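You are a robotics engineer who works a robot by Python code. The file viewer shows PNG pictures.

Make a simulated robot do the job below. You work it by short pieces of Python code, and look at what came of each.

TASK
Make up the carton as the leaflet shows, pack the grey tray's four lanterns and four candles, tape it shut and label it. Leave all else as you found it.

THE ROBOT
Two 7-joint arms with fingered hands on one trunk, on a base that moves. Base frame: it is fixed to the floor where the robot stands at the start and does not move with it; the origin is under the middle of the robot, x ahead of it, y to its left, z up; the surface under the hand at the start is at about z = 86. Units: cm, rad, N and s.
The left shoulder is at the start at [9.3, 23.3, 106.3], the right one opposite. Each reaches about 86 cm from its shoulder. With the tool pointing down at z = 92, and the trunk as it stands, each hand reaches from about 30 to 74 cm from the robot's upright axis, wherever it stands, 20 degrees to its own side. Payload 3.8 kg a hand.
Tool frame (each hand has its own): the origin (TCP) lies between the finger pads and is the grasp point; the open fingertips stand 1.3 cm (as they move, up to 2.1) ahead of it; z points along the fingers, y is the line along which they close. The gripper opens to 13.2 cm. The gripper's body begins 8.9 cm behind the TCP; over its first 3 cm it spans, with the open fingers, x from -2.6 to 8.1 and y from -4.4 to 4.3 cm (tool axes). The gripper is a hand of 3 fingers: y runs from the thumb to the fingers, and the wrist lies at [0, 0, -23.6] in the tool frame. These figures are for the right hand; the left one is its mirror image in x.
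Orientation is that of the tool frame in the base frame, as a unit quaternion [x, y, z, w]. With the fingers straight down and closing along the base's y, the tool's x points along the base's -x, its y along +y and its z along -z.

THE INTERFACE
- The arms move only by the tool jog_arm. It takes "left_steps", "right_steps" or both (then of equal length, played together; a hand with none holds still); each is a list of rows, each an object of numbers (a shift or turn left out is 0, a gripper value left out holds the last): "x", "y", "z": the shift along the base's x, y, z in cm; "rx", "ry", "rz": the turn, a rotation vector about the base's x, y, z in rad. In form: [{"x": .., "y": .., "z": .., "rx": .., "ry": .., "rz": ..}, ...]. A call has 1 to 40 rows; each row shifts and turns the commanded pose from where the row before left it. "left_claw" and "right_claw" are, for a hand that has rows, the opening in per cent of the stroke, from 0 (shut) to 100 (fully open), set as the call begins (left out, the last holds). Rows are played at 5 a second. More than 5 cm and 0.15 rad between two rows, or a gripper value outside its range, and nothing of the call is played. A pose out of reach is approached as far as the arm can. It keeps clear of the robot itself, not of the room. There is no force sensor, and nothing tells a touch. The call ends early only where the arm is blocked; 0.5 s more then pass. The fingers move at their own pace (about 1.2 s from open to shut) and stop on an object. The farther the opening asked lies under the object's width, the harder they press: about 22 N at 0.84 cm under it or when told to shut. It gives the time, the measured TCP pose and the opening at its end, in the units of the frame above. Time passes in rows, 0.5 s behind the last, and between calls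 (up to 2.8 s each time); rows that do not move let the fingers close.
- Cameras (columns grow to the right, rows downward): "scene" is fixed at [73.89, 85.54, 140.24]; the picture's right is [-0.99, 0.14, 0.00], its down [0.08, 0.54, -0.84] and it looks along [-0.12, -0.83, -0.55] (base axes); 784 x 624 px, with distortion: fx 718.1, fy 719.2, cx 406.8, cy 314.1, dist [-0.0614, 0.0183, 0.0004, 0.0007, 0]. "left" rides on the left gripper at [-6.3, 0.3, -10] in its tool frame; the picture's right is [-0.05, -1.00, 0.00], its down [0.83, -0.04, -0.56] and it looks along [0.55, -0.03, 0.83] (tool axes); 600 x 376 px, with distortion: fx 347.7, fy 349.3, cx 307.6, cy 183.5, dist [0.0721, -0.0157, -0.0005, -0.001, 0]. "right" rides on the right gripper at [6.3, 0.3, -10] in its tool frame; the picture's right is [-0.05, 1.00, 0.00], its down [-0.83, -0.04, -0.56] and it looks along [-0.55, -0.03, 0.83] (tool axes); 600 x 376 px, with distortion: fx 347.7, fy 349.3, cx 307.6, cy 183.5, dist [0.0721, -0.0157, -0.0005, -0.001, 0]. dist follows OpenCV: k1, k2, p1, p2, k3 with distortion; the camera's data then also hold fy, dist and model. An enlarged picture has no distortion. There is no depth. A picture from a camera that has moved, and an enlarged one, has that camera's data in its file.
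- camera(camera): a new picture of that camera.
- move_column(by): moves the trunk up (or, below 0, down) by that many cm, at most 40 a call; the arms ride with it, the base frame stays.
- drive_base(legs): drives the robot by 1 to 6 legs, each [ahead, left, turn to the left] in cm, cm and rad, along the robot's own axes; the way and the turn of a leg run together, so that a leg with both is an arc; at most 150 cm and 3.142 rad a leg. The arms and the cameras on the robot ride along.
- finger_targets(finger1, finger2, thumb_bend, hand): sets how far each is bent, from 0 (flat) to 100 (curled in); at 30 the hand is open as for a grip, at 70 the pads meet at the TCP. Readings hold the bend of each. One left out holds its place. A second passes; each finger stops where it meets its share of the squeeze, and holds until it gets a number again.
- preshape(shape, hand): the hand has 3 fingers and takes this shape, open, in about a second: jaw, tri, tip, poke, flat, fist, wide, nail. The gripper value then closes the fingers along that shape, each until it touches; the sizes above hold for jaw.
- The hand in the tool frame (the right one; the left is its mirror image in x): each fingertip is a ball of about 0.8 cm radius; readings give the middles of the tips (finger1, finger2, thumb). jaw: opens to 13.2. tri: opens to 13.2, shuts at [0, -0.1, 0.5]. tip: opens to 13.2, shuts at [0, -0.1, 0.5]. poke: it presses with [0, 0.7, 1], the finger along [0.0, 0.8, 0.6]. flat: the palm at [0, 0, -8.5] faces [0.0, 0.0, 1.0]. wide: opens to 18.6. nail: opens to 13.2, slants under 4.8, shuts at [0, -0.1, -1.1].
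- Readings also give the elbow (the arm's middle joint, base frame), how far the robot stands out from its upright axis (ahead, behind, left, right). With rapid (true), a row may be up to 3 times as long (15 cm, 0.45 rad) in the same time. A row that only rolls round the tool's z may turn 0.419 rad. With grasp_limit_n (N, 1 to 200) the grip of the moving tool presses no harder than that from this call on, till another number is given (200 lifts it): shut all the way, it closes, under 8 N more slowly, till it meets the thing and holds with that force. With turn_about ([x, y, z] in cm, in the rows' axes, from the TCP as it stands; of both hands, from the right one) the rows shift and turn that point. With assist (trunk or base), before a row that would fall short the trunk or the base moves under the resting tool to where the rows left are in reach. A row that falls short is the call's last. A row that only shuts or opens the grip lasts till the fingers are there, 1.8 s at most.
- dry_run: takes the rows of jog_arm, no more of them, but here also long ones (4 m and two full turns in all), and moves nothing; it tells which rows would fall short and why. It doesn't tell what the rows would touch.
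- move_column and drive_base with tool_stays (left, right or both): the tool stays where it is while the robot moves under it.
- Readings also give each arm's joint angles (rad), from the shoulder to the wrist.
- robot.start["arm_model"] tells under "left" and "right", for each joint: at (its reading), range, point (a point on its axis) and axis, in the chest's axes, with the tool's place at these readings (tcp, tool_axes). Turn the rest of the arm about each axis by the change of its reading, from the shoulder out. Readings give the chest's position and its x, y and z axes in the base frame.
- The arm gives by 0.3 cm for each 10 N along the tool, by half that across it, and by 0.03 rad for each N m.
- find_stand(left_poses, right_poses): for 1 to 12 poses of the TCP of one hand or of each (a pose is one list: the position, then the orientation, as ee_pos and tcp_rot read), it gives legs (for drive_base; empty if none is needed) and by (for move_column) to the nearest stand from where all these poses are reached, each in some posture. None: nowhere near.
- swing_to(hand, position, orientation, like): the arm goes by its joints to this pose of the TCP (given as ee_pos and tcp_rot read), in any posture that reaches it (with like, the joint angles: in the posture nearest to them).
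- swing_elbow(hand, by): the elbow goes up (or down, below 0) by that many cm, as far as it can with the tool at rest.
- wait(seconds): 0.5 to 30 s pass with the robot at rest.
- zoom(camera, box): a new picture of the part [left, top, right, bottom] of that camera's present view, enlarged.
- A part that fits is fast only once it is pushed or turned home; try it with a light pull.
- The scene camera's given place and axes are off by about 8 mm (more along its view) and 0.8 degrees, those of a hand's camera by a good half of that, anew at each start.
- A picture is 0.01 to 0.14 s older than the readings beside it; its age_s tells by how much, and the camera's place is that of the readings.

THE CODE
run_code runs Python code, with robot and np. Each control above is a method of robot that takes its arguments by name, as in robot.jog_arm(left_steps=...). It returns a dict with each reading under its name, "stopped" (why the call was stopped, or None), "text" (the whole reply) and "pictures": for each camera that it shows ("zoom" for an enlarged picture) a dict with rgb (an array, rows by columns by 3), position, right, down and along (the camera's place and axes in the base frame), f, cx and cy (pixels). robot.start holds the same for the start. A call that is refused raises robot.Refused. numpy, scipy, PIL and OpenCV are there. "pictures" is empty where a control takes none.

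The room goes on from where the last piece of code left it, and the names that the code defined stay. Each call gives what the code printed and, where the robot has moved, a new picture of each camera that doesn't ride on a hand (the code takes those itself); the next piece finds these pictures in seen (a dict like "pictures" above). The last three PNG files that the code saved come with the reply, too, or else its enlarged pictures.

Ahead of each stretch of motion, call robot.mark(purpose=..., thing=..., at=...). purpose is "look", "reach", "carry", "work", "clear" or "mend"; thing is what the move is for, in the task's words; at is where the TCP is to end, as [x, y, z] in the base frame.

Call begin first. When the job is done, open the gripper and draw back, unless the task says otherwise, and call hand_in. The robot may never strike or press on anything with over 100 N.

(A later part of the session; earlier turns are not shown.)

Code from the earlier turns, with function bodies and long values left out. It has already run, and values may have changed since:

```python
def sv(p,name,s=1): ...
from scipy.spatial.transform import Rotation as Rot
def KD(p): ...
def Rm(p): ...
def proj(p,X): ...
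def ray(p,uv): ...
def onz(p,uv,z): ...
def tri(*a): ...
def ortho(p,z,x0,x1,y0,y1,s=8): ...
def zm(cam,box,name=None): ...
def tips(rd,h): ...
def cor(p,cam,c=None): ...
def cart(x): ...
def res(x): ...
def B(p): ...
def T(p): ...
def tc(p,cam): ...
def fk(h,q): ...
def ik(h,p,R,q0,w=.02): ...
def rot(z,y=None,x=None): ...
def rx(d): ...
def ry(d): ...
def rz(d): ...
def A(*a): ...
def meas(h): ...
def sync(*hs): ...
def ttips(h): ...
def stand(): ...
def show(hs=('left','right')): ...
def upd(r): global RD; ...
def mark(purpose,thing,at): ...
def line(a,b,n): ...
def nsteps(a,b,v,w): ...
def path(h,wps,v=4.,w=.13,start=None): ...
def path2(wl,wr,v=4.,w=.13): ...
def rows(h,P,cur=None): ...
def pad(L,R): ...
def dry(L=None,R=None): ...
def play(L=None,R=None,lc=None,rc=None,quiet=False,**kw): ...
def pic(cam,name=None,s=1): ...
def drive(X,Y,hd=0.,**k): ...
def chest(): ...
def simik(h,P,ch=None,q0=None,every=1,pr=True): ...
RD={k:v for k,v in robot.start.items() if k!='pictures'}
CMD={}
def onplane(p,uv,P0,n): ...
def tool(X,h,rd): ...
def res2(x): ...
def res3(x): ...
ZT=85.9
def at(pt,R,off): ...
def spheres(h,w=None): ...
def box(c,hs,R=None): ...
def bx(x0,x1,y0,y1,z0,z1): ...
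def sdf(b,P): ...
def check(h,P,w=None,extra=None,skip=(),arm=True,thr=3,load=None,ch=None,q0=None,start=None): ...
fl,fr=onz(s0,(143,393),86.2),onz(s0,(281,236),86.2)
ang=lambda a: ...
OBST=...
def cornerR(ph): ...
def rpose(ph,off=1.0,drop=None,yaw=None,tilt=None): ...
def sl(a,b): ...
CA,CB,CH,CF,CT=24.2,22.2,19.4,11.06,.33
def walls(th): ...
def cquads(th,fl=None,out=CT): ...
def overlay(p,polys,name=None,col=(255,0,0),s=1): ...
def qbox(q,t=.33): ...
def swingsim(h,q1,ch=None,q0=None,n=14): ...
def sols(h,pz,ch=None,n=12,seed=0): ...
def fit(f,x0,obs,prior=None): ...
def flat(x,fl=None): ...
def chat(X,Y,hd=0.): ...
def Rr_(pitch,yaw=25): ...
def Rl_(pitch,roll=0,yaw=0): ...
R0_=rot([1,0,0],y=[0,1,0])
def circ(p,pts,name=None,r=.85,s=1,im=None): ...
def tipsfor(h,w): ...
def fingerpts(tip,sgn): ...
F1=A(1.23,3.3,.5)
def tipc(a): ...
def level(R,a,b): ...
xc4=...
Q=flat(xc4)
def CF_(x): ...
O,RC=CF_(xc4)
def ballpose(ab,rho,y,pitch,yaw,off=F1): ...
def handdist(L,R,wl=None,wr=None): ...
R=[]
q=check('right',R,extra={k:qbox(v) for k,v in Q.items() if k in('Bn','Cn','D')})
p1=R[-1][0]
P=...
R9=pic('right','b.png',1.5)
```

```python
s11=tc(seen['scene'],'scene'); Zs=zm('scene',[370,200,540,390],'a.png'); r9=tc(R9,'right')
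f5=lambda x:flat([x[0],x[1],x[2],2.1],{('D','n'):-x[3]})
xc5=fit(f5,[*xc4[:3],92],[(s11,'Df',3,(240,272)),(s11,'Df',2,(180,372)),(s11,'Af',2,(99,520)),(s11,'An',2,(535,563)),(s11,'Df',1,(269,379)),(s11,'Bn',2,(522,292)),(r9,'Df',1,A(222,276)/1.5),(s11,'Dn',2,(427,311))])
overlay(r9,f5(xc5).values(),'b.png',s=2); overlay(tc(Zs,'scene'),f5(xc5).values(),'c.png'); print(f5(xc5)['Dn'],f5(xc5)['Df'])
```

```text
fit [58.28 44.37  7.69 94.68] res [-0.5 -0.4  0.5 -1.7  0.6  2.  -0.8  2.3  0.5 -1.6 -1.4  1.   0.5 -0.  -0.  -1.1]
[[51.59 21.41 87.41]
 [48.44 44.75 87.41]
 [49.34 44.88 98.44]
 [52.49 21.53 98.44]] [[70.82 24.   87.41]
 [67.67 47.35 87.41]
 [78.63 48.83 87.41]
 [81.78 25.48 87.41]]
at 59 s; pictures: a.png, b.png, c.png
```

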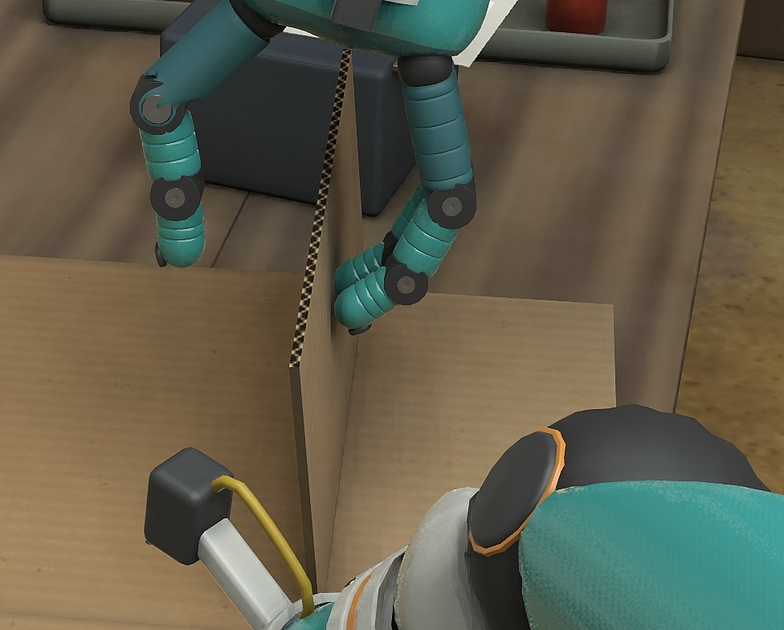

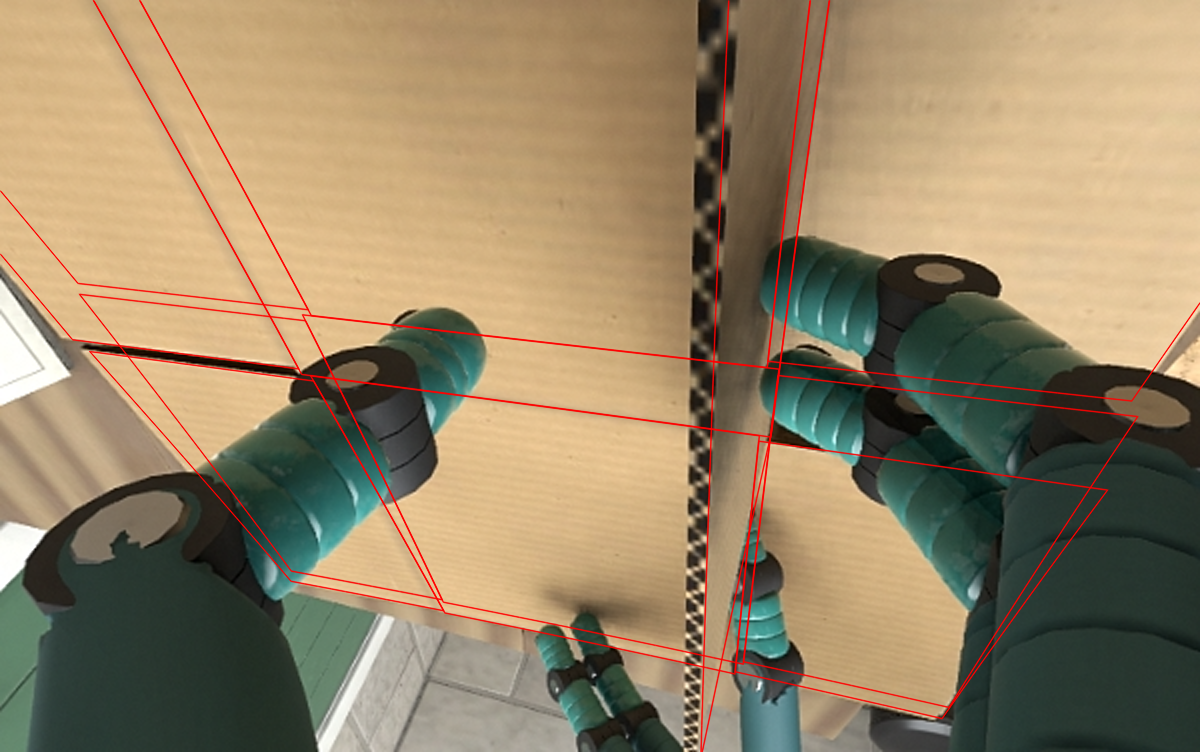

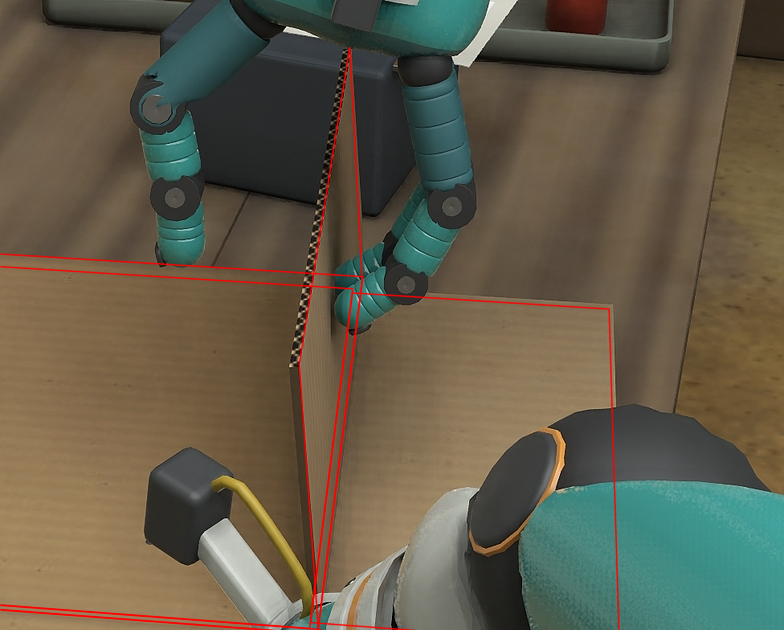

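```python
O,RC=CF_(xc5); PIN=A(0,0,.5); Rg=RC*Rr_(74,9)
R=path('right',[at(O+RC.apply([-9.4,-9.5,94.3]),Rg,PIN)],v=1.2)
mark('reach','carton flap',R[-1][0])
play(R=R); print(ttips('right'))
R9=pic('right','b.png',1.5); Zs=zm('scene',[370,200,540,390],'a.png')
```

```text
t 59.9 stopped None stand [-10.23  53.52   0.  ]
right [50.25 33.5  94.76] err [ 0.14 -0.1  -0.01] rerr [ 0.02 -0.35 -0.28] w 5.07 q [ 1.09  0.63 -0.43  1.31  0.97 -1.66 -2.76] elb [ 18.91  16.96 107.2 ]
[[47.48 32.03 93.06]
 [46.95 34.35 93.62]
 [53.64 34.11 95.39]]
at 60 s; pictures: scene, b.png, a.png
```

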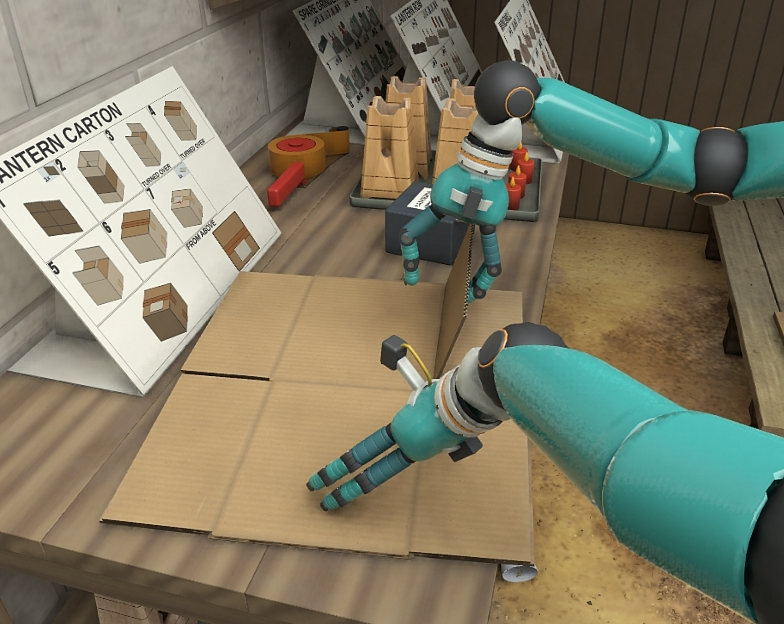

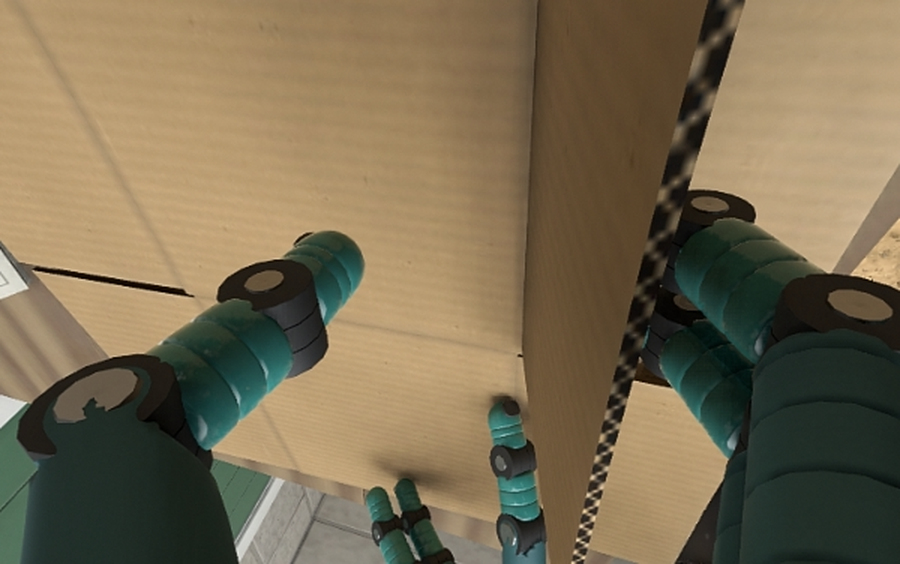

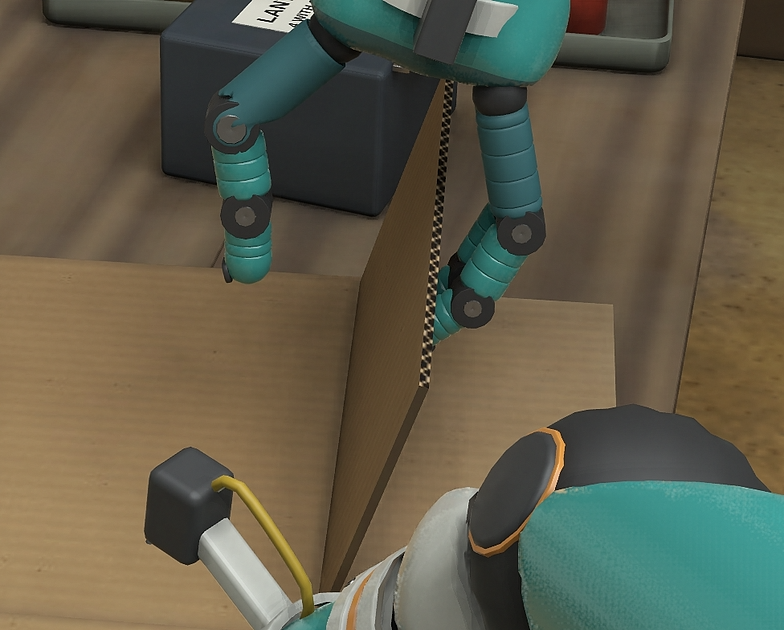

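```python
al=80; a=np.radians(al); rho=6.6
def flappt(al,rho,y): a=np.radians(al); return O+RC.apply([-9.7-rho*np.cos(a)+.17*np.sin(a),y,87.1+rho*np.sin(a)+.17*np.cos(a)])
Rg=RC*Rr_(al,30)
R=path('right',[at(flappt(al,rho,-14.5),Rg,PIN)],v=1.5)
q=check('right',R); dry(R=R)
p1=R[-1][0]; P=[(p1+RC.apply([0,22.2*(1-np.cos(np.radians(ph))),22.2*np.sin(np.radians(ph))]),R[-1][1]) for ph in np.arange(20,146,20)]
simik('right',P,q0=q);
```

```text
right 4 rows; ik err 1.13 q [ 1.12  0.84 -0.6   1.05  1.57 -1.49 -2.99] {}
right hand would fall short: row 4 (row 4: joint 7 at its end (1 is at the shoulder); short by 0.9 cm and 0.07 rad; another posture of the arm reaches the last pose; with assist the robot looks for a place from which the rows are in reach)
right fingertips at the last pose, as now bent (base frame): [[53.4, 7.6, 92.3], [53.6, 9.6, 93.6], [60.0, 6.9, 94.3]]
0 [ 49.42  29.64 101.65] e 0.00 [ 1.29  0.89 -0.7   1.01  1.72 -1.56 -2.98] elb [ 18.74  12.06 115.53]
1 [ 48.9   33.46 108.33] e 0.00 [ 1.44  0.91 -0.79  1.06  1.8  -1.58 -2.85] elb [ 19.62  13.01 119.65]
2 [ 48.11  39.32 113.28] e 0.00 [ 1.58  0.87 -0.86  1.09  1.85 -1.57 -2.71] elb [ 20.75  15.43 122.9 ]
3 [ 47.14  46.5  115.92] e 0.00 [ 1.68  0.78 -0.93  1.1   1.87 -1.53 -2.57] elb [ 21.99  19.04 125.02]
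4 [ 46.11  54.14 115.92] e 0.00 [ 1.75  0.65 -0.98  1.09  1.85 -1.46 -2.46] elb [ 23.06  23.43 125.8 ]
5 [ 45.14  61.32 113.28] e 0.00 [ 1.76  0.5  -1.02  1.06  1.8  -1.38 -2.38] elb [ 23.8   28.06 124.85]
6 [ 44.35  67.17 108.33] e 0.00 [ 1.73  0.36 -1.05  1.    1.72 -1.28 -2.34] elb [ 24.    32.22 122.37]
at 60 s; pictures: scene
```

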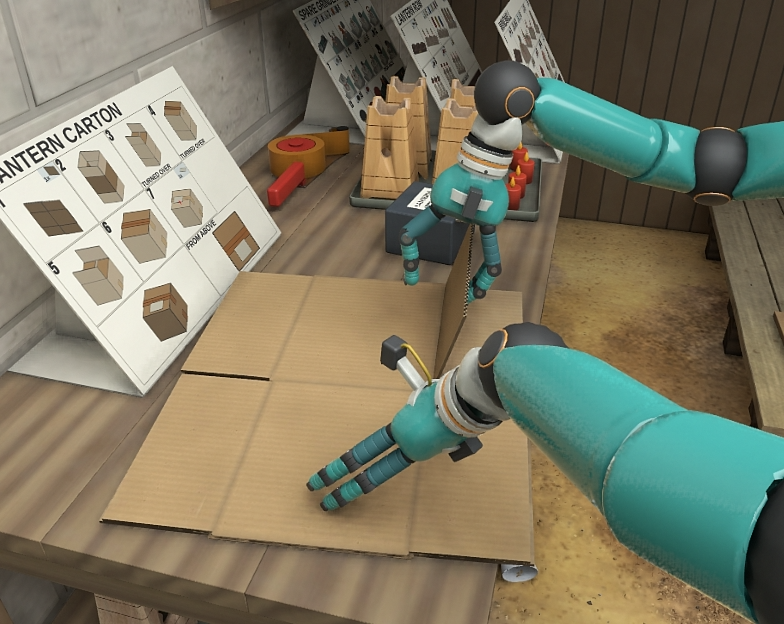

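```python
al=79
for tilt,pitch in((25,76),(22,75),(18,75)):
    Rg=RC*Rr_(pitch,tilt); R=path('right',[at(flappt(al,rho,-13.8),Rg,PIN)],v=1.5)
    if 'every row' in dry(R=R): break
print(tilt,pitch)
mark('reach','carton flap',R[-1][0])
play(R=R,quiet=True); play(R=[R[-1]]*3,rc=0); print(ttips('right'),RD['right_fingertips'])
R9=pic('right','b.png',1.5); Zs=zm('scene',[370,200,540,390],'a.png')
```

```text
every row is in reach
right fingertips at the last pose, as now bent (base frame): [[53.6, 8.2, 92.2], [53.7, 10.4, 93.2], [60.0, 7.6, 94.5]]
25 76
t 64.7 stopped None stand [-10.24  53.51   0.  ]
right [49.35 28.92 93.97] err [ 0.   -0.11 -0.08] rerr [-0.27 -0.1   0.13] w 1.01 q [ 1.02  0.71 -0.3   1.15  1.26 -1.62 -3.01] elb [ 17.1   13.83 106.85]
[[47.77 27.79 92.59]
 [47.11 29.86 93.63]
 [48.67 28.8  93.85]] [[1.2, 2.01, 0.46], [-1.2, 2.11, 0.36], [0.0, 0.7, -0.06]]
at 65 s; pictures: scene, b.png, a.png
```

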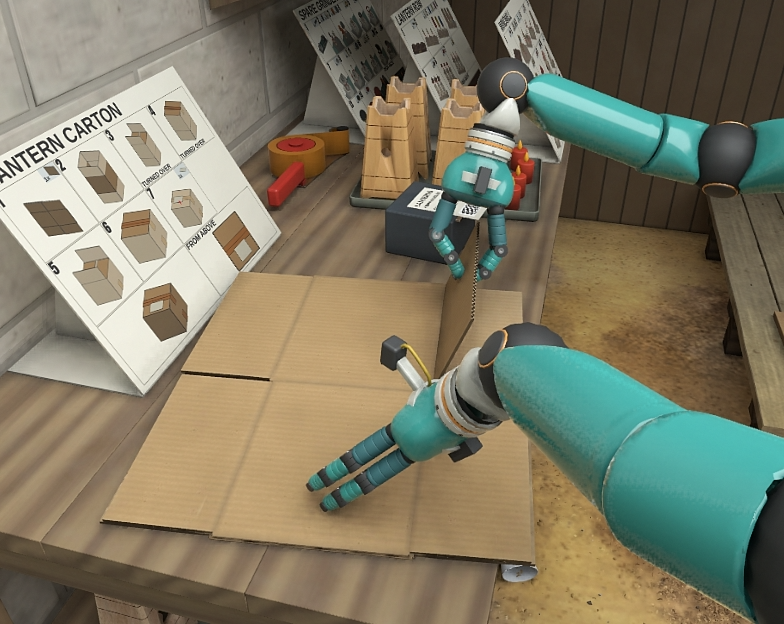

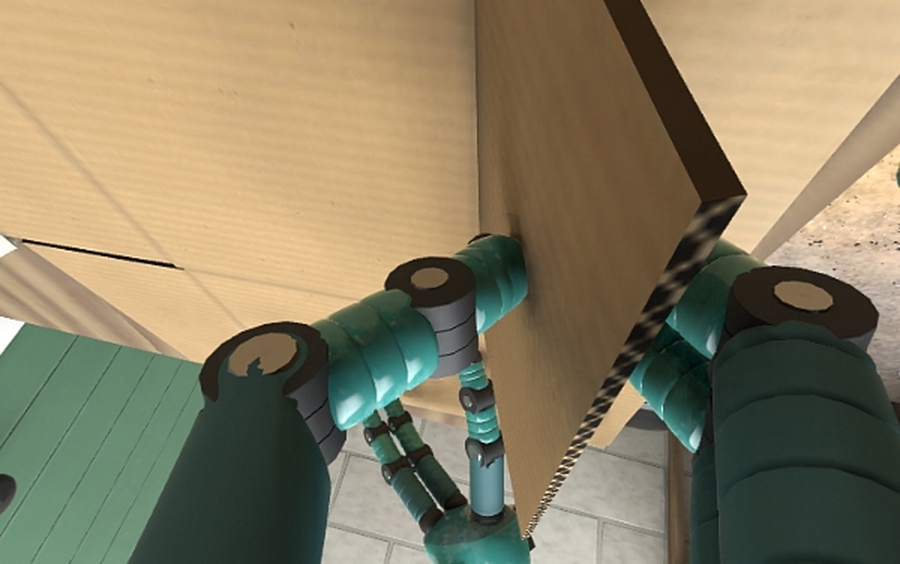

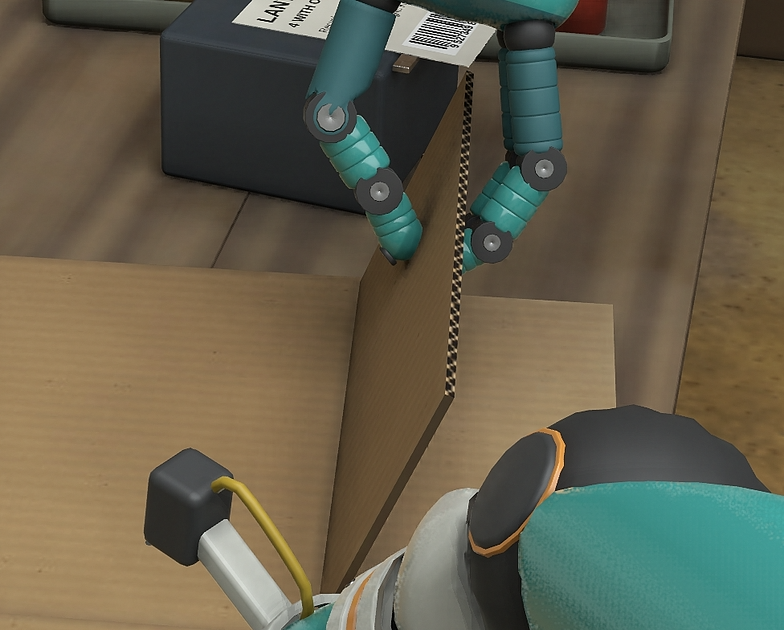

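```python
def onside(th,fl,x=None):
    x=xc5 if x is None else x
    return {k:rz(x[2]).apply(v)+A(x[0],x[1],ZT+CT+.1) for k,v in cquads(th,fl,out=CT/2).items()}
pr,Rr=CMD['right']; pr1=pr+RC.apply([1.6,0,.4]); Sr,rr=spheres('right'); XR_=pr1+Rr.apply(Sr)
BX={th:{k:qbox(v) for k,v in onside(th,{('D','n'):-83}).items() if k in('Bn','Cn','Dn')} for th in(2,8,14,20,26,32)}
out=[]
for w in(3,5,7,9):
  Sl,rl=spheres('left',w); off=A(*tipsfor('left',w)[1])
  for pitch in(35,45,55):
    for lean in(0,10,20,30):
      for yaw in(-15,-5,5):
        for d in(3,4):
            Rl=RC*rz(yaw)*rx(-lean)*ry(pitch)*R0_; p,_=at(O+RC.apply([-9.7-d,0.1,87.15]),Rl,off); X=p+Rl.apply(Sl)
            m={k:min((sdf(BX[th][k],X)-rl)[[i for i in range(len(rl)) if i not in(8,9)]].min() for th in BX) for k in('Bn','Cn','Dn')}
            hd=(np.linalg.norm(X[:,None]-XR_[None],axis=2)-rl[:,None]-rr[None]).min()
            out.append((min(m['Bn']+1,m['Cn']+.5,m['Dn'],hd-.5),w,pitch,lean,yaw,d,{k:round(v,1) for k,v in m.items()},round(hd,1),Rl,p))
out.sort(key=lambda t:-t[0]); c,Rc=chest()
for o in out[:25]:
    q,e=ik('left',Rc.T@(o[-1]-c),Rc.T@o[-2].as_matrix(),np.array(RD['left_joint angles'])); print(o[1:8],'%.1f'%e,q[4:])
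```

```text
(9, 45, 20, 5, 4, {'Bn': np.float64(-0.7), 'Cn': np.float64(-0.2), 'Dn': np.float64(0.8)}, np.float64(2.0)) 0.0 [-2.35  1.1   0.7 ]
(9, 55, 20, 5, 4, {'Bn': np.float64(-0.7), 'Cn': np.float64(-0.2), 'Dn': np.float64(0.7)}, np.float64(1.9)) 0.0 [-2.2   1.02  0.46]
(9, 35, 20, 5, 4, {'Bn': np.float64(-0.8), 'Cn': np.float64(-0.1), 'Dn': np.float64(0.9)}, np.float64(2.1)) 0.0 [-2.45  1.21  0.88]
(9, 55, 10, -5, 4, {'Bn': np.float64(-0.9), 'Cn': np.float64(0.3), 'Dn': np.float64(0.8)}, np.float64(2.7)) 0.0 [-2.11  1.04  0.17]
(9, 55, 20, -5, 4, {'Bn': np.float64(-0.8), 'Cn': np.float64(-0.4), 'Dn': np.float64(0.7)}, np.float64(2.4)) 0.0 [-2.23  0.94  0.32]
(9, 55, 10, -15, 4, {'Bn': np.float64(-0.9), 'Cn': np.float64(-0.2), 'Dn': np.float64(0.9)}, np.float64(3.6)) 0.0 [-2.13  0.96  0.04]
(9, 55, 10, 5, 4, {'Bn': np.float64(-0.9), 'Cn': np.float64(0.4), 'Dn': np.float64(0.5)}, np.float64(1.7)) 0.0 [-2.07  1.12  0.26]
(9, 45, 10, -15, 3, {'Bn': np.float64(-1.0), 'Cn': np.float64(-0.0), 'Dn': np.float64(0.1)}, np.float64(3.5)) 0.0 [-2.38  0.97  0.31]
(9, 45, 10, -15, 4, {'Bn': np.float64(-1.0), 'Cn': np.float64(-0.0), 'Dn': np.float64(1.1)}, np.float64(4.0)) 0.0 [-2.4   1.    0.33]
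(9, 45, 10, -5, 4, {'Bn': np.float64(-1.0), 'Cn': np.float64(0.4), 'Dn': np.float64(1.1)}, np.float64(2.9)) 0.0 [-2.31  1.08  0.43]
(9, 45, 10, -5, 3, {'Bn': np.float64(-1.0), 'Cn': np.float64(0.4), 'Dn': np.float64(0.1)}, np.float64(2.5)) 0.0 [-2.3   1.06  0.4 ]
(9, 35, 10, -15, 4, {'Bn': np.float64(-0.9), 'Cn': np.float64(-0.5), 'Dn': np.float64(1.3)}, np.float64(4.4)) 0.0 [-2.6   1.08  0.61]
(9, 35, 10, -15, 3, {'Bn': np.float64(-0.9), 'Cn': np.float64(-0.5), 'Dn': np.float64(0.3)}, np.float64(3.9)) 0.0 [-2.59  1.05  0.6 ]
(7, 45, 10, 5, 3, {'Bn': np.float64(-1.0), 'Cn': np.float64(-0.1), 'Dn': np.float64(0.1)}, np.float64(2.7)) 0.0 [-2.24  1.15  0.47]
(7, 45, 10, 5, 4, {'Bn': np.float64(-1.0), 'Cn': np.float64(-0.1), 'Dn': np.float64(1.1)}, np.float64(3.0)) 0.0 [-2.24  1.18  0.5 ]
(9, 45, 20, -5, 4, {'Bn': np.float64(-0.7), 'Cn': np.float64(-0.5), 'Dn': np.float64(1.0)}, np.float64(2.6)) 0.0 [-2.45  1.02  0.61]
(9, 45, 20, -5, 3, {'Bn': np.float64(-0.7), 'Cn': np.float64(-0.5), 'Dn': np.float64(0.1)}, np.float64(2.3)) 0.0 [-2.44  0.99  0.58]
(9, 35, 0, -15, 4, {'Bn': np.float64(-1.0), 'Cn': np.float64(-0.0), 'Dn': np.float64(1.4)}, np.float64(5.4)) 0.0 [-2.49  1.14  0.45]
(9, 35, 0, -15, 3, {'Bn': np.float64(-1.0), 'Cn': np.float64(-0.0), 'Dn': np.float64(0.4)}, np.float64(5.0)) 0.0 [-2.49  1.11  0.43]
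(9, 35, 20, 5, 3, {'Bn': np.float64(-0.8), 'Cn': np.float64(-0.1), 'Dn': np.float64(-0.0)}, np.float64(1.7)) 0.0 [-2.45  1.19  0.86]
(9, 45, 0, -5, 3, {'Bn': np.float64(-1.1), 'Cn': np.float64(0.7), 'Dn': np.float64(0.1)}, np.float64(3.0)) 0.0 [-2.21  1.14  0.2 ]
(9, 45, 0, -5, 4, {'Bn': np.float64(-1.1), 'Cn': np.float64(0.7), 'Dn': np.float64(1.1)}, np.float64(3.6)) 0.0 [-2.22  1.17  0.23]
(7, 45, 10, -5, 4, {'Bn': np.float64(-1.1), 'Cn': np.float64(-0.5), 'Dn': np.float64(1.1)}, np.float64(4.1)) 0.0 [-2.33  1.09  0.44]
(7, 45, 10, -5, 3, {'Bn': np.float64(-1.1), 'Cn': np.float64(-0.5), 'Dn': np.float64(0.1)}, np.float64(3.6)) 0.0 [-2.32  1.07  0.41]
(7, 35, 10, 5, 3, {'Bn': np.float64(-1.1), 'Cn': np.float64(-0.1), 'Dn': np.float64(0.3)}, np.float64(3.0)) 0.0 [-2.37  1.23  0.64]
at 65 s; pictures: none, as the robot has not moved
```

```python
FL9=A(*tipsfor('left',9)[1]); RLc=RC*rz(-3)*rx(-18)*ry(45)*R0_
p,Rl=CMD['left']
L=[(p,Rl),(p,Rl),(p+A(0,0,.9),Rl),(p+A(-.3,0,2.6),Rl)]
L+=path('left',[at(O+RC.apply([-14.5,9,92]),RLc,FL9),at(O+RC.apply([-14,.1,89.3]),RLc,FL9)],v=2.6,start=L[-1])
R=[(pr+(pr1-pr)*t,Rr) for t in(.5,1)]
Qs={k:qbox(v) for k,v in onside(2,{('D','n'):-83}).items() if k in('Bn','Cn','Dn','C')}
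check('left',L[3:],w=9,extra=Qs,start=L[3]); handdist(L,R,wl=9); dry(L,R)
mark('reach','carton',L[-1][0])
if play(L[:4],R,quiet=True): play(L[4:],lc=68)
print(ttips('left'),ttips('right')); L9=pic('left','a.png',1.5); R9=pic('right','b.png',1.5)
```

```text
left 11 rows; ik err 0.00 q [ 1.87  0.16 -1.84  1.36 -2.29  0.99  0.67] {'table': (2.55, 10, 8), 'Bn': (2.14, 10, 8), 'C': (1.99, 0, 16), 'Cn': (1.6, 10, 8), 'Dn': (0.77, 4, 16)}
hands (1.94, 13, (np.int64(17), np.int64(10)))
every row is in reach
left fingertips at the last pose, as now bent (base frame): [[59.5, 24.6, 90.2], [57.7, 24.6, 88.6], [54.2, 11.0, 94.1]]
right fingertips at the last pose, as now bent (base frame): [[56.3, 7.4, 93.1], [56.5, 9.6, 94.0], [57.6, 8.0, 94.4]]
t 68.7 stopped None stand [-10.23  53.52   0.  ]
left [44.99 37.86 91.99] err [-0.28 -0.12 -0.09] rerr [-0.11 -0.24 -0.16] w 8.74 q [ 1.52  0.17 -1.41  1.36 -2.59  1.25  0.34] elb [ 22.93  70.68 112.97]
[[45.84 43.15 90.75]
 [44.22 42.35 89.11]
 [45.62 32.73 93.39]] [[49.03 28.05 93.04]
 [48.21 30.13 94.17]
 [49.9  29.07 94.36]]
at 69 s; pictures: scene, a.png, b.png
```

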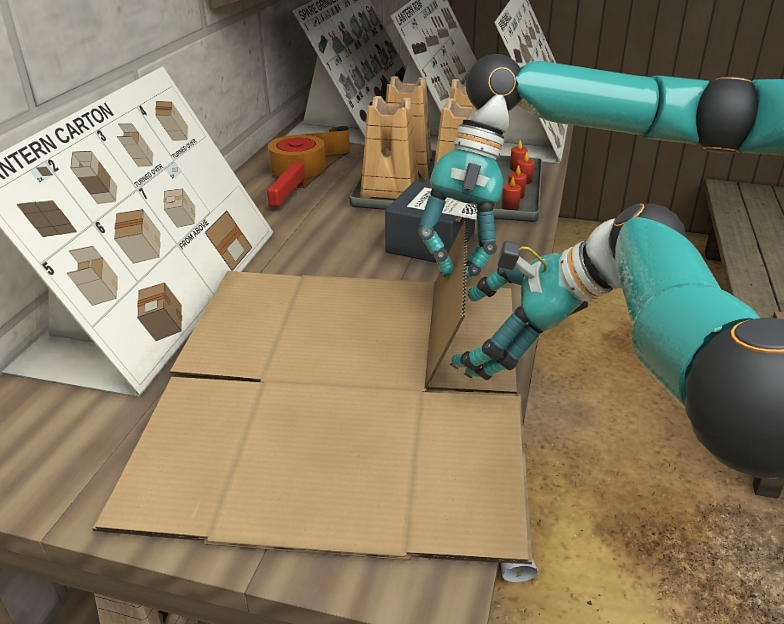

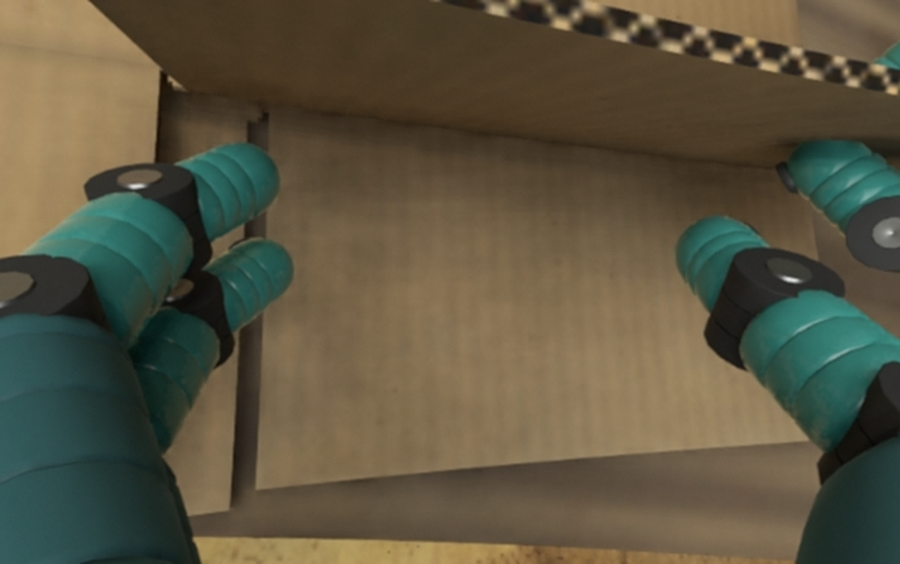

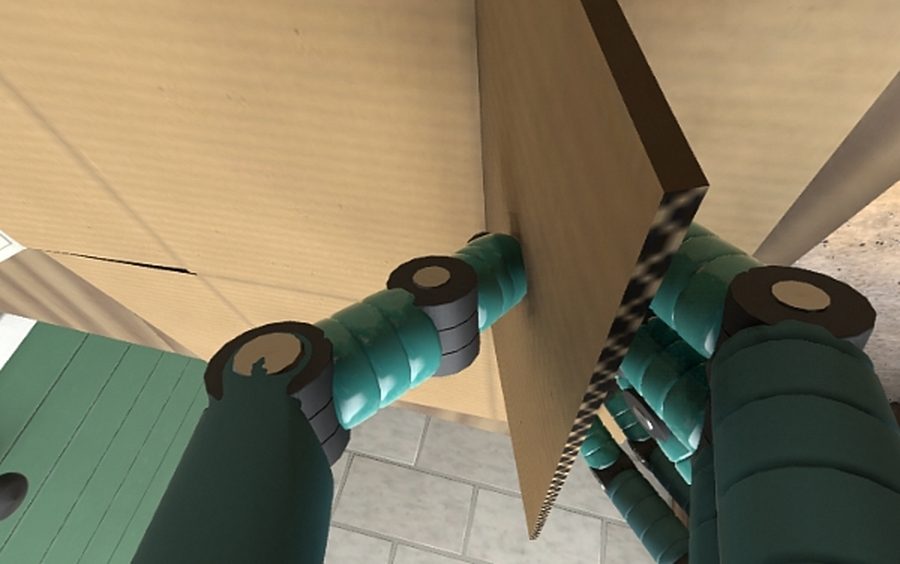

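```python
s12=tc(seen['scene'],'scene'); l9=tc(L9,'left'); r9=tc(R9,'right')
xc6=fit(f5,xc5,[(s12,'Df',3,(225,273)),(s12,'Df',2,(171,372)),(s12,'Af',2,(93,529)),(s12,'An',2,(532,560)),(s12,'Df',1,(261,381)),(l9,'Bn',3,A(256,489)/1.5),(l9,'An',3,A(230,511)/1.5),(l9,'An',0,A(248,121)/1.5),(s12,'Dn',2,(464,317)),(r9,'Dn',3,A(707,186)/1.5)])
print(f5(xc6)['Dn'],f5(xc6)['An'])
print('leaflet',onz(s12,(138,394),86.2),onz(s12,(273,235),86.2),'was',fl,fr)
print(onz(l9,A(245,400)/1.5,86.35),onz(l9,A(256,150)/1.5,86.35),onz(l9,A(245,538)/1.5,86))
overlay(l9,f5(xc6).values(),'b.png',s=2);
```

```text
fit [59.06 44.87  9.11 69.23] res [ 3.6  1.1  0.4  1.8  0.2  0.6 -0.7  3.3  0.6 -1.   0.3 -0.7  0.1 -1.3 -0.1  0.5  0.1  0.4 -0.4 -2.6]
[[52.94 21.74 87.41]
 [49.21 45.01 87.41]
 [45.34 44.39 97.76]
 [49.07 21.12 97.76]] [[49.43 43.65 85.94]
 [45.7  66.91 85.94]
 [34.78 65.16 85.94]
 [38.51 41.9  85.94]]
leaflet [82.25 52.91 86.2 ] [82.61 11.28 86.2 ] was [81.77 52.6  86.2 ] [81.19 11.29 86.2 ]
[41.26 42.11 86.35] [48.49 43.23 86.35] [37.73 41.36 86.  ]
at 69 s; pictures: b.png
```

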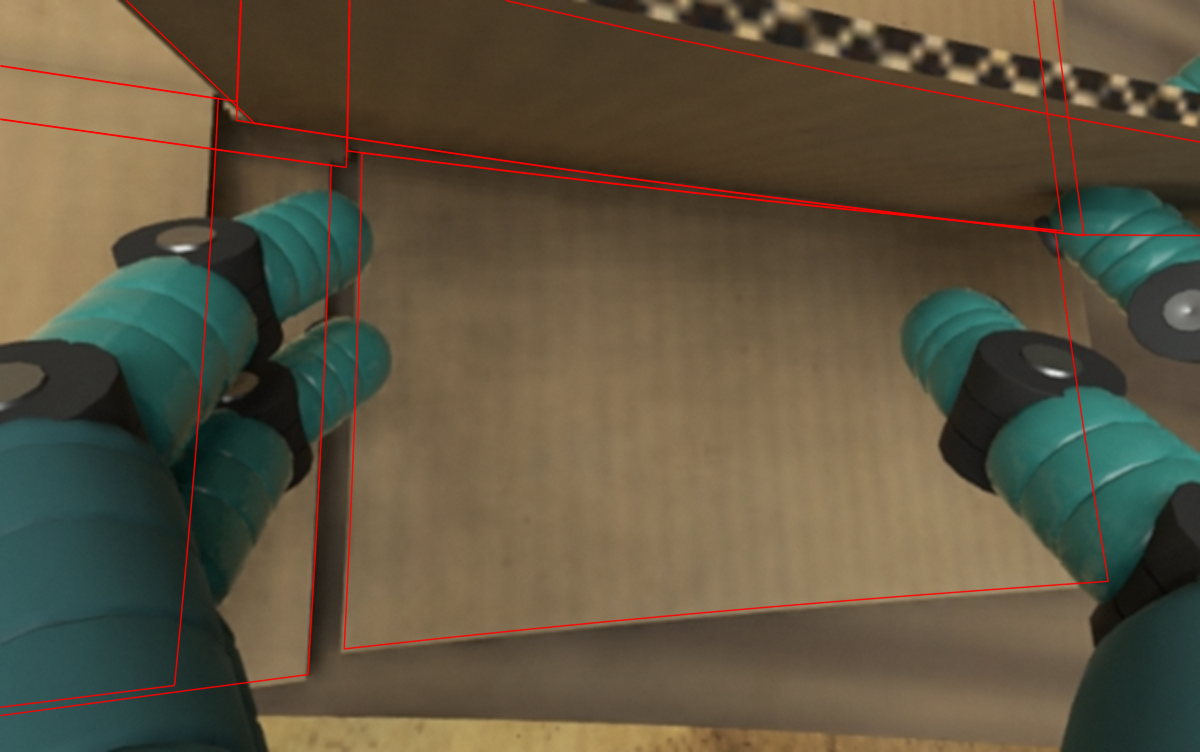

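```python
O,RC=CF_(xc6); OBST['leaflet']=box([89.7+.45,32,99.5-.25],[.5,21,15.3],rz(.5)*ry(28.6))
L=path('left',[at(O+RC.apply([-13.5,.25,87.7]),RLc,FL9),at(O+RC.apply([-13.5,.25,86.8]),RLc,FL9)+(.45,)],v=1.1)
mark('reach','carton',L[-1][0]); play(L=L); print(ttips('left'))
PR0,RRg=CMD['right']
def arc(th): 
    a,a0=np.radians(th),np.radians(2.1); return (PR0+RC.apply([0,CB*(np.cos(a0)-np.cos(a)),CB*(np.sin(a)-np.sin(a0))]),RRg)
R=[arc(t) for t in(3,4.5,7,10,13.5,17,21,25,29,32,35)]
dry(R=R)
mark('work','carton',R[-1][0]); play(R=R); show(['left']); print(RD['right_fingertips'])
L9=pic('left','a.png',1.5); R9=pic('right','b.png',1.5)
```

```text
t 69.9 stopped None stand [-10.24  53.51   0.  ]
left [46.54 38.24 89.8 ] err [-0.03 -0.12  0.22] rerr [ 0.49 -0.34 -0.26] w 8.73 q [ 1.49  0.16 -1.43  1.28 -2.62  1.19  0.33] elb [ 22.4   70.54 111.75]
[[47.4  43.54 88.61]
 [45.81 42.54 87.11]
 [47.16 33.09 91.15]]
every row is in reach
right fingertips at the last pose, as now bent (base frame): [[57.0, 11.5, 104.9], [57.0, 13.6, 105.9], [58.2, 12.0, 106.2]]
t 72.5 stopped None stand [-10.24  53.51   0.  ]
right [ 50.1   32.63 105.79] err [-0.2  -0.56 -0.58] rerr [-0.55 -0.08 -0.39] w 0.78 q [ 1.35  0.87 -0.66  1.13  1.59 -1.58 -2.83] elb [ 19.53  12.88 116.87]
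t 72.5 stopped None stand [-10.24  53.51   0.  ]
left [46.52 38.53 90.68] err [-0.05  0.16  1.1 ] rerr [-2.83 -1.23 -0.17] w 9.08 q [ 1.48  0.19 -1.42  1.34 -2.65  1.17  0.37] elb [ 22.76  71.77 111.71]
[[1.25, 1.99, 0.51], [-1.26, 2.04, 0.39], [-0.06, 0.45, 0.03]]
at 73 s; pictures: scene, a.png, b.png
```

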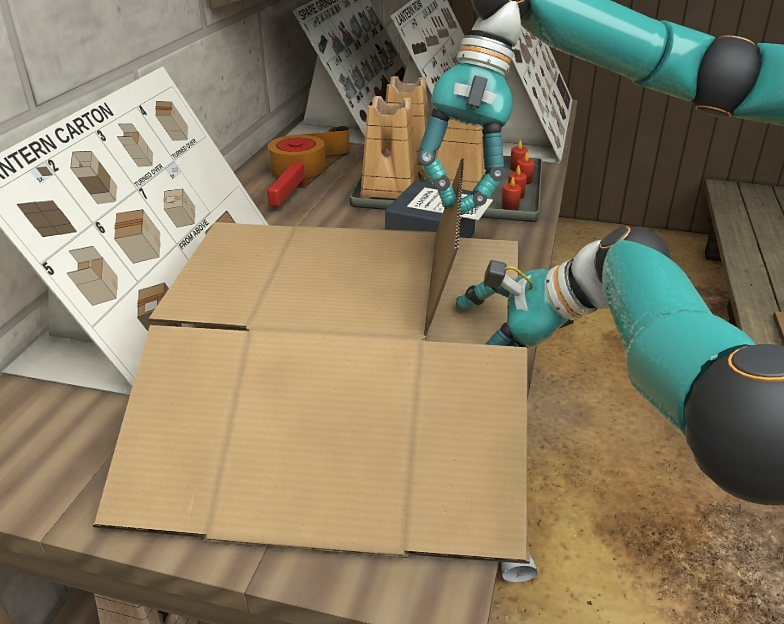

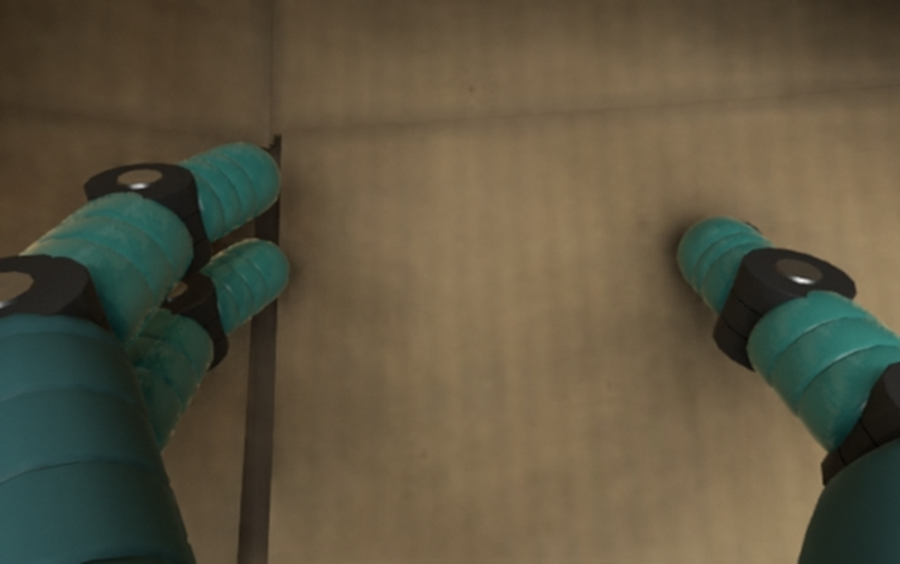

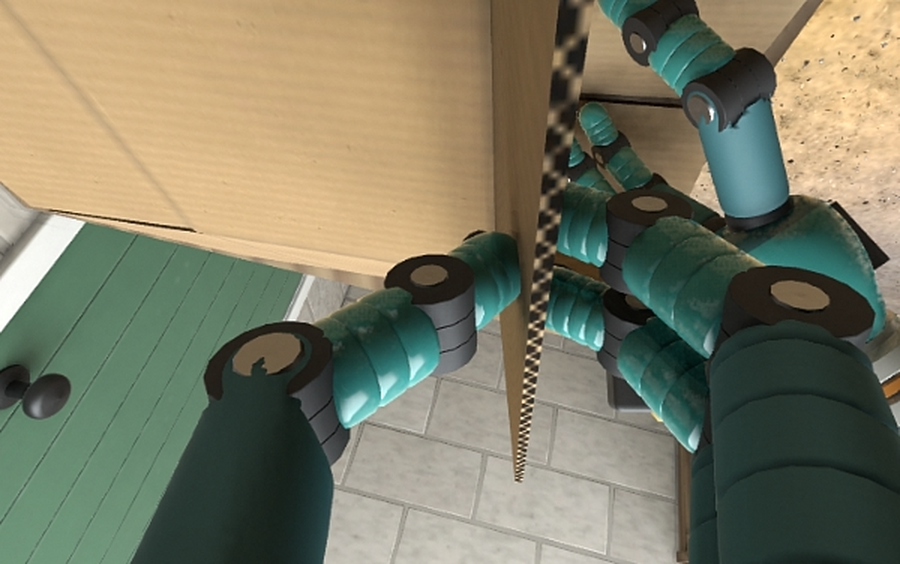

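```python
s13=tc(seen['scene'],'scene'); l9=tc(L9,'left'); r9=tc(R9,'right')
def gen(x,fl=None,out=CT):
    Rq=Rot.from_euler('zyx',x[3:6],degrees=True); return {k:Rq.apply(v)+x[:3] for k,v in cquads(x[6],fl,out).items()}
f6=lambda x:gen(x,{('D','n'):-x[7]})
x7=fit(f6,[xc6[0],xc6[1],86.35,9,0,0,30,75],[(s13,'Df',3,(214,223)),(s13,'Df',2,(150,320)),(s13,'Af',2,(94,526)),(s13,'An',2,(530,561)),(s13,'Df',1,(248,325)),(s13,'Cn',2,(527,348)),(s13,'Cn',1,(421,341)),(s13,'Dn',2,(457,250)),(s13,'Dn',3,(462,159)),(r9,'Dn',2,A(520,482)/1.5),(l9,'A',0,A(274,140)/1.5),(s13,'Cf',2,(150,326)),(r9,'Df',1,A(193,230)/1.5)])
overlay(s13,f6(x7).values(),'a.png',s=1.6); overlay(l9,f6(x7).values(),'b.png',s=2); print(ttips('left')); print(f6(x7)['A'])
```

```text
fit [59.22 44.7  86.59  9.32 -0.36 -0.2  25.91 75.21] res [ 0.1 -0.2 -0.7 -0.2 -1.   0.4  0.2  0.6 -0.6  0.3 -0.4 -0.8  0.2 -0.1  0.2 -1.  -0.3 -0.7  0.4 -0.8 -0.5  1.2  0.4 -0.7  0.5 -1. ]
[[47.4  43.75 89.2 ]
 [45.64 42.96 87.65]
 [47.28 33.33 92.37]]
[[49.65 43.13 86.2 ]
 [45.73 67.01 86.09]
 [64.88 70.15 86.2 ]
 [68.8  46.27 86.31]]
at 73 s; pictures: a.png, b.png
```

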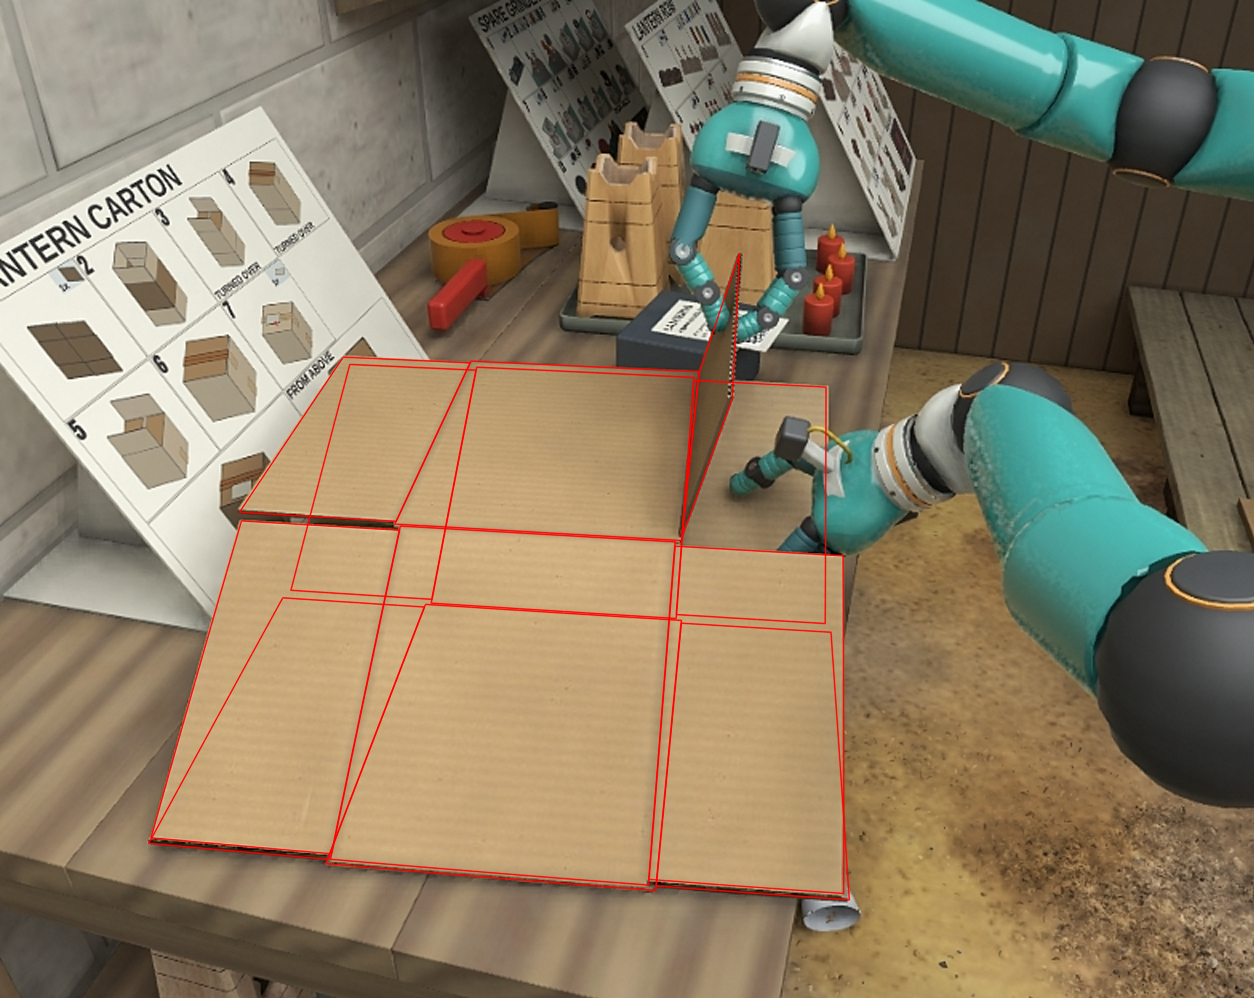

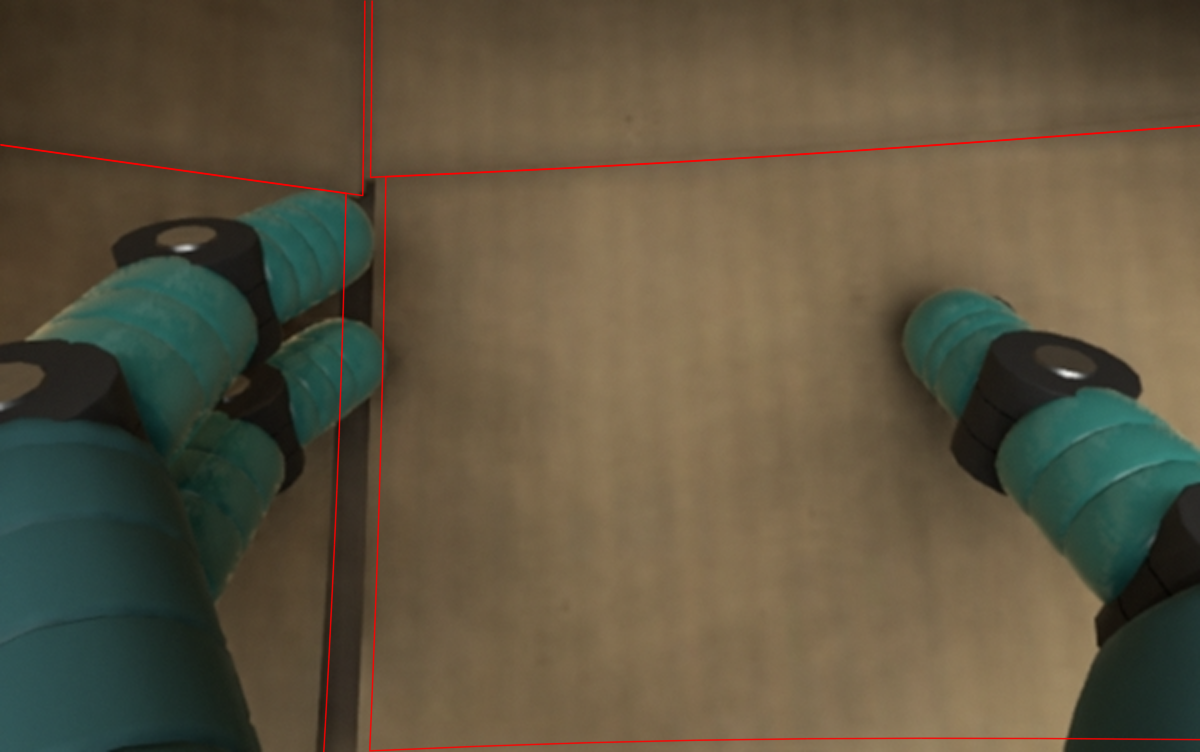

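```python
mark('work','carton',CMD['left'][0])
r=upd(robot.finger_targets(thumb_bend=76,hand='left')); show(); print(RD['left_fingertips'],RD['left_bend'],ttips('left'),ttips('right'))
L9=pic('left','a.png',1.5); R9=pic('right','b.png',1.5)
```

```text
t 73.6 stopped None stand [-10.24  53.51   0.  ]
left [46.51 38.05 90.82] err [-0.06 -0.32  1.24] rerr [-3.04 -1.34 -0.26] w 8.73 q [ 1.48  0.18 -1.41  1.33 -2.65  1.17  0.37] elb [ 22.77  71.43 111.95]
right [ 50.08  32.7  105.8 ] err [-0.22 -0.49 -0.57] rerr [-0.3   0.12 -0.15] w 0.6 q [ 1.35  0.87 -0.66  1.13  1.59 -1.58 -2.83] elb [ 19.59  13.21 116.91]
[[-1.2, 5.33, 0.59], [1.27, 5.27, 0.45], [-0.01, -4.85, 0.42]] [43.0, 43.0, 45.0] [[47.4  43.26 89.32]
 [45.64 42.47 87.78]
 [47.14 33.46 92.3 ]] [[ 48.52  31.56 104.37]
 [ 47.91  33.73 105.48]
 [ 49.64  32.71 105.69]]
at 74 s; pictures: scene, a.png, b.png
```

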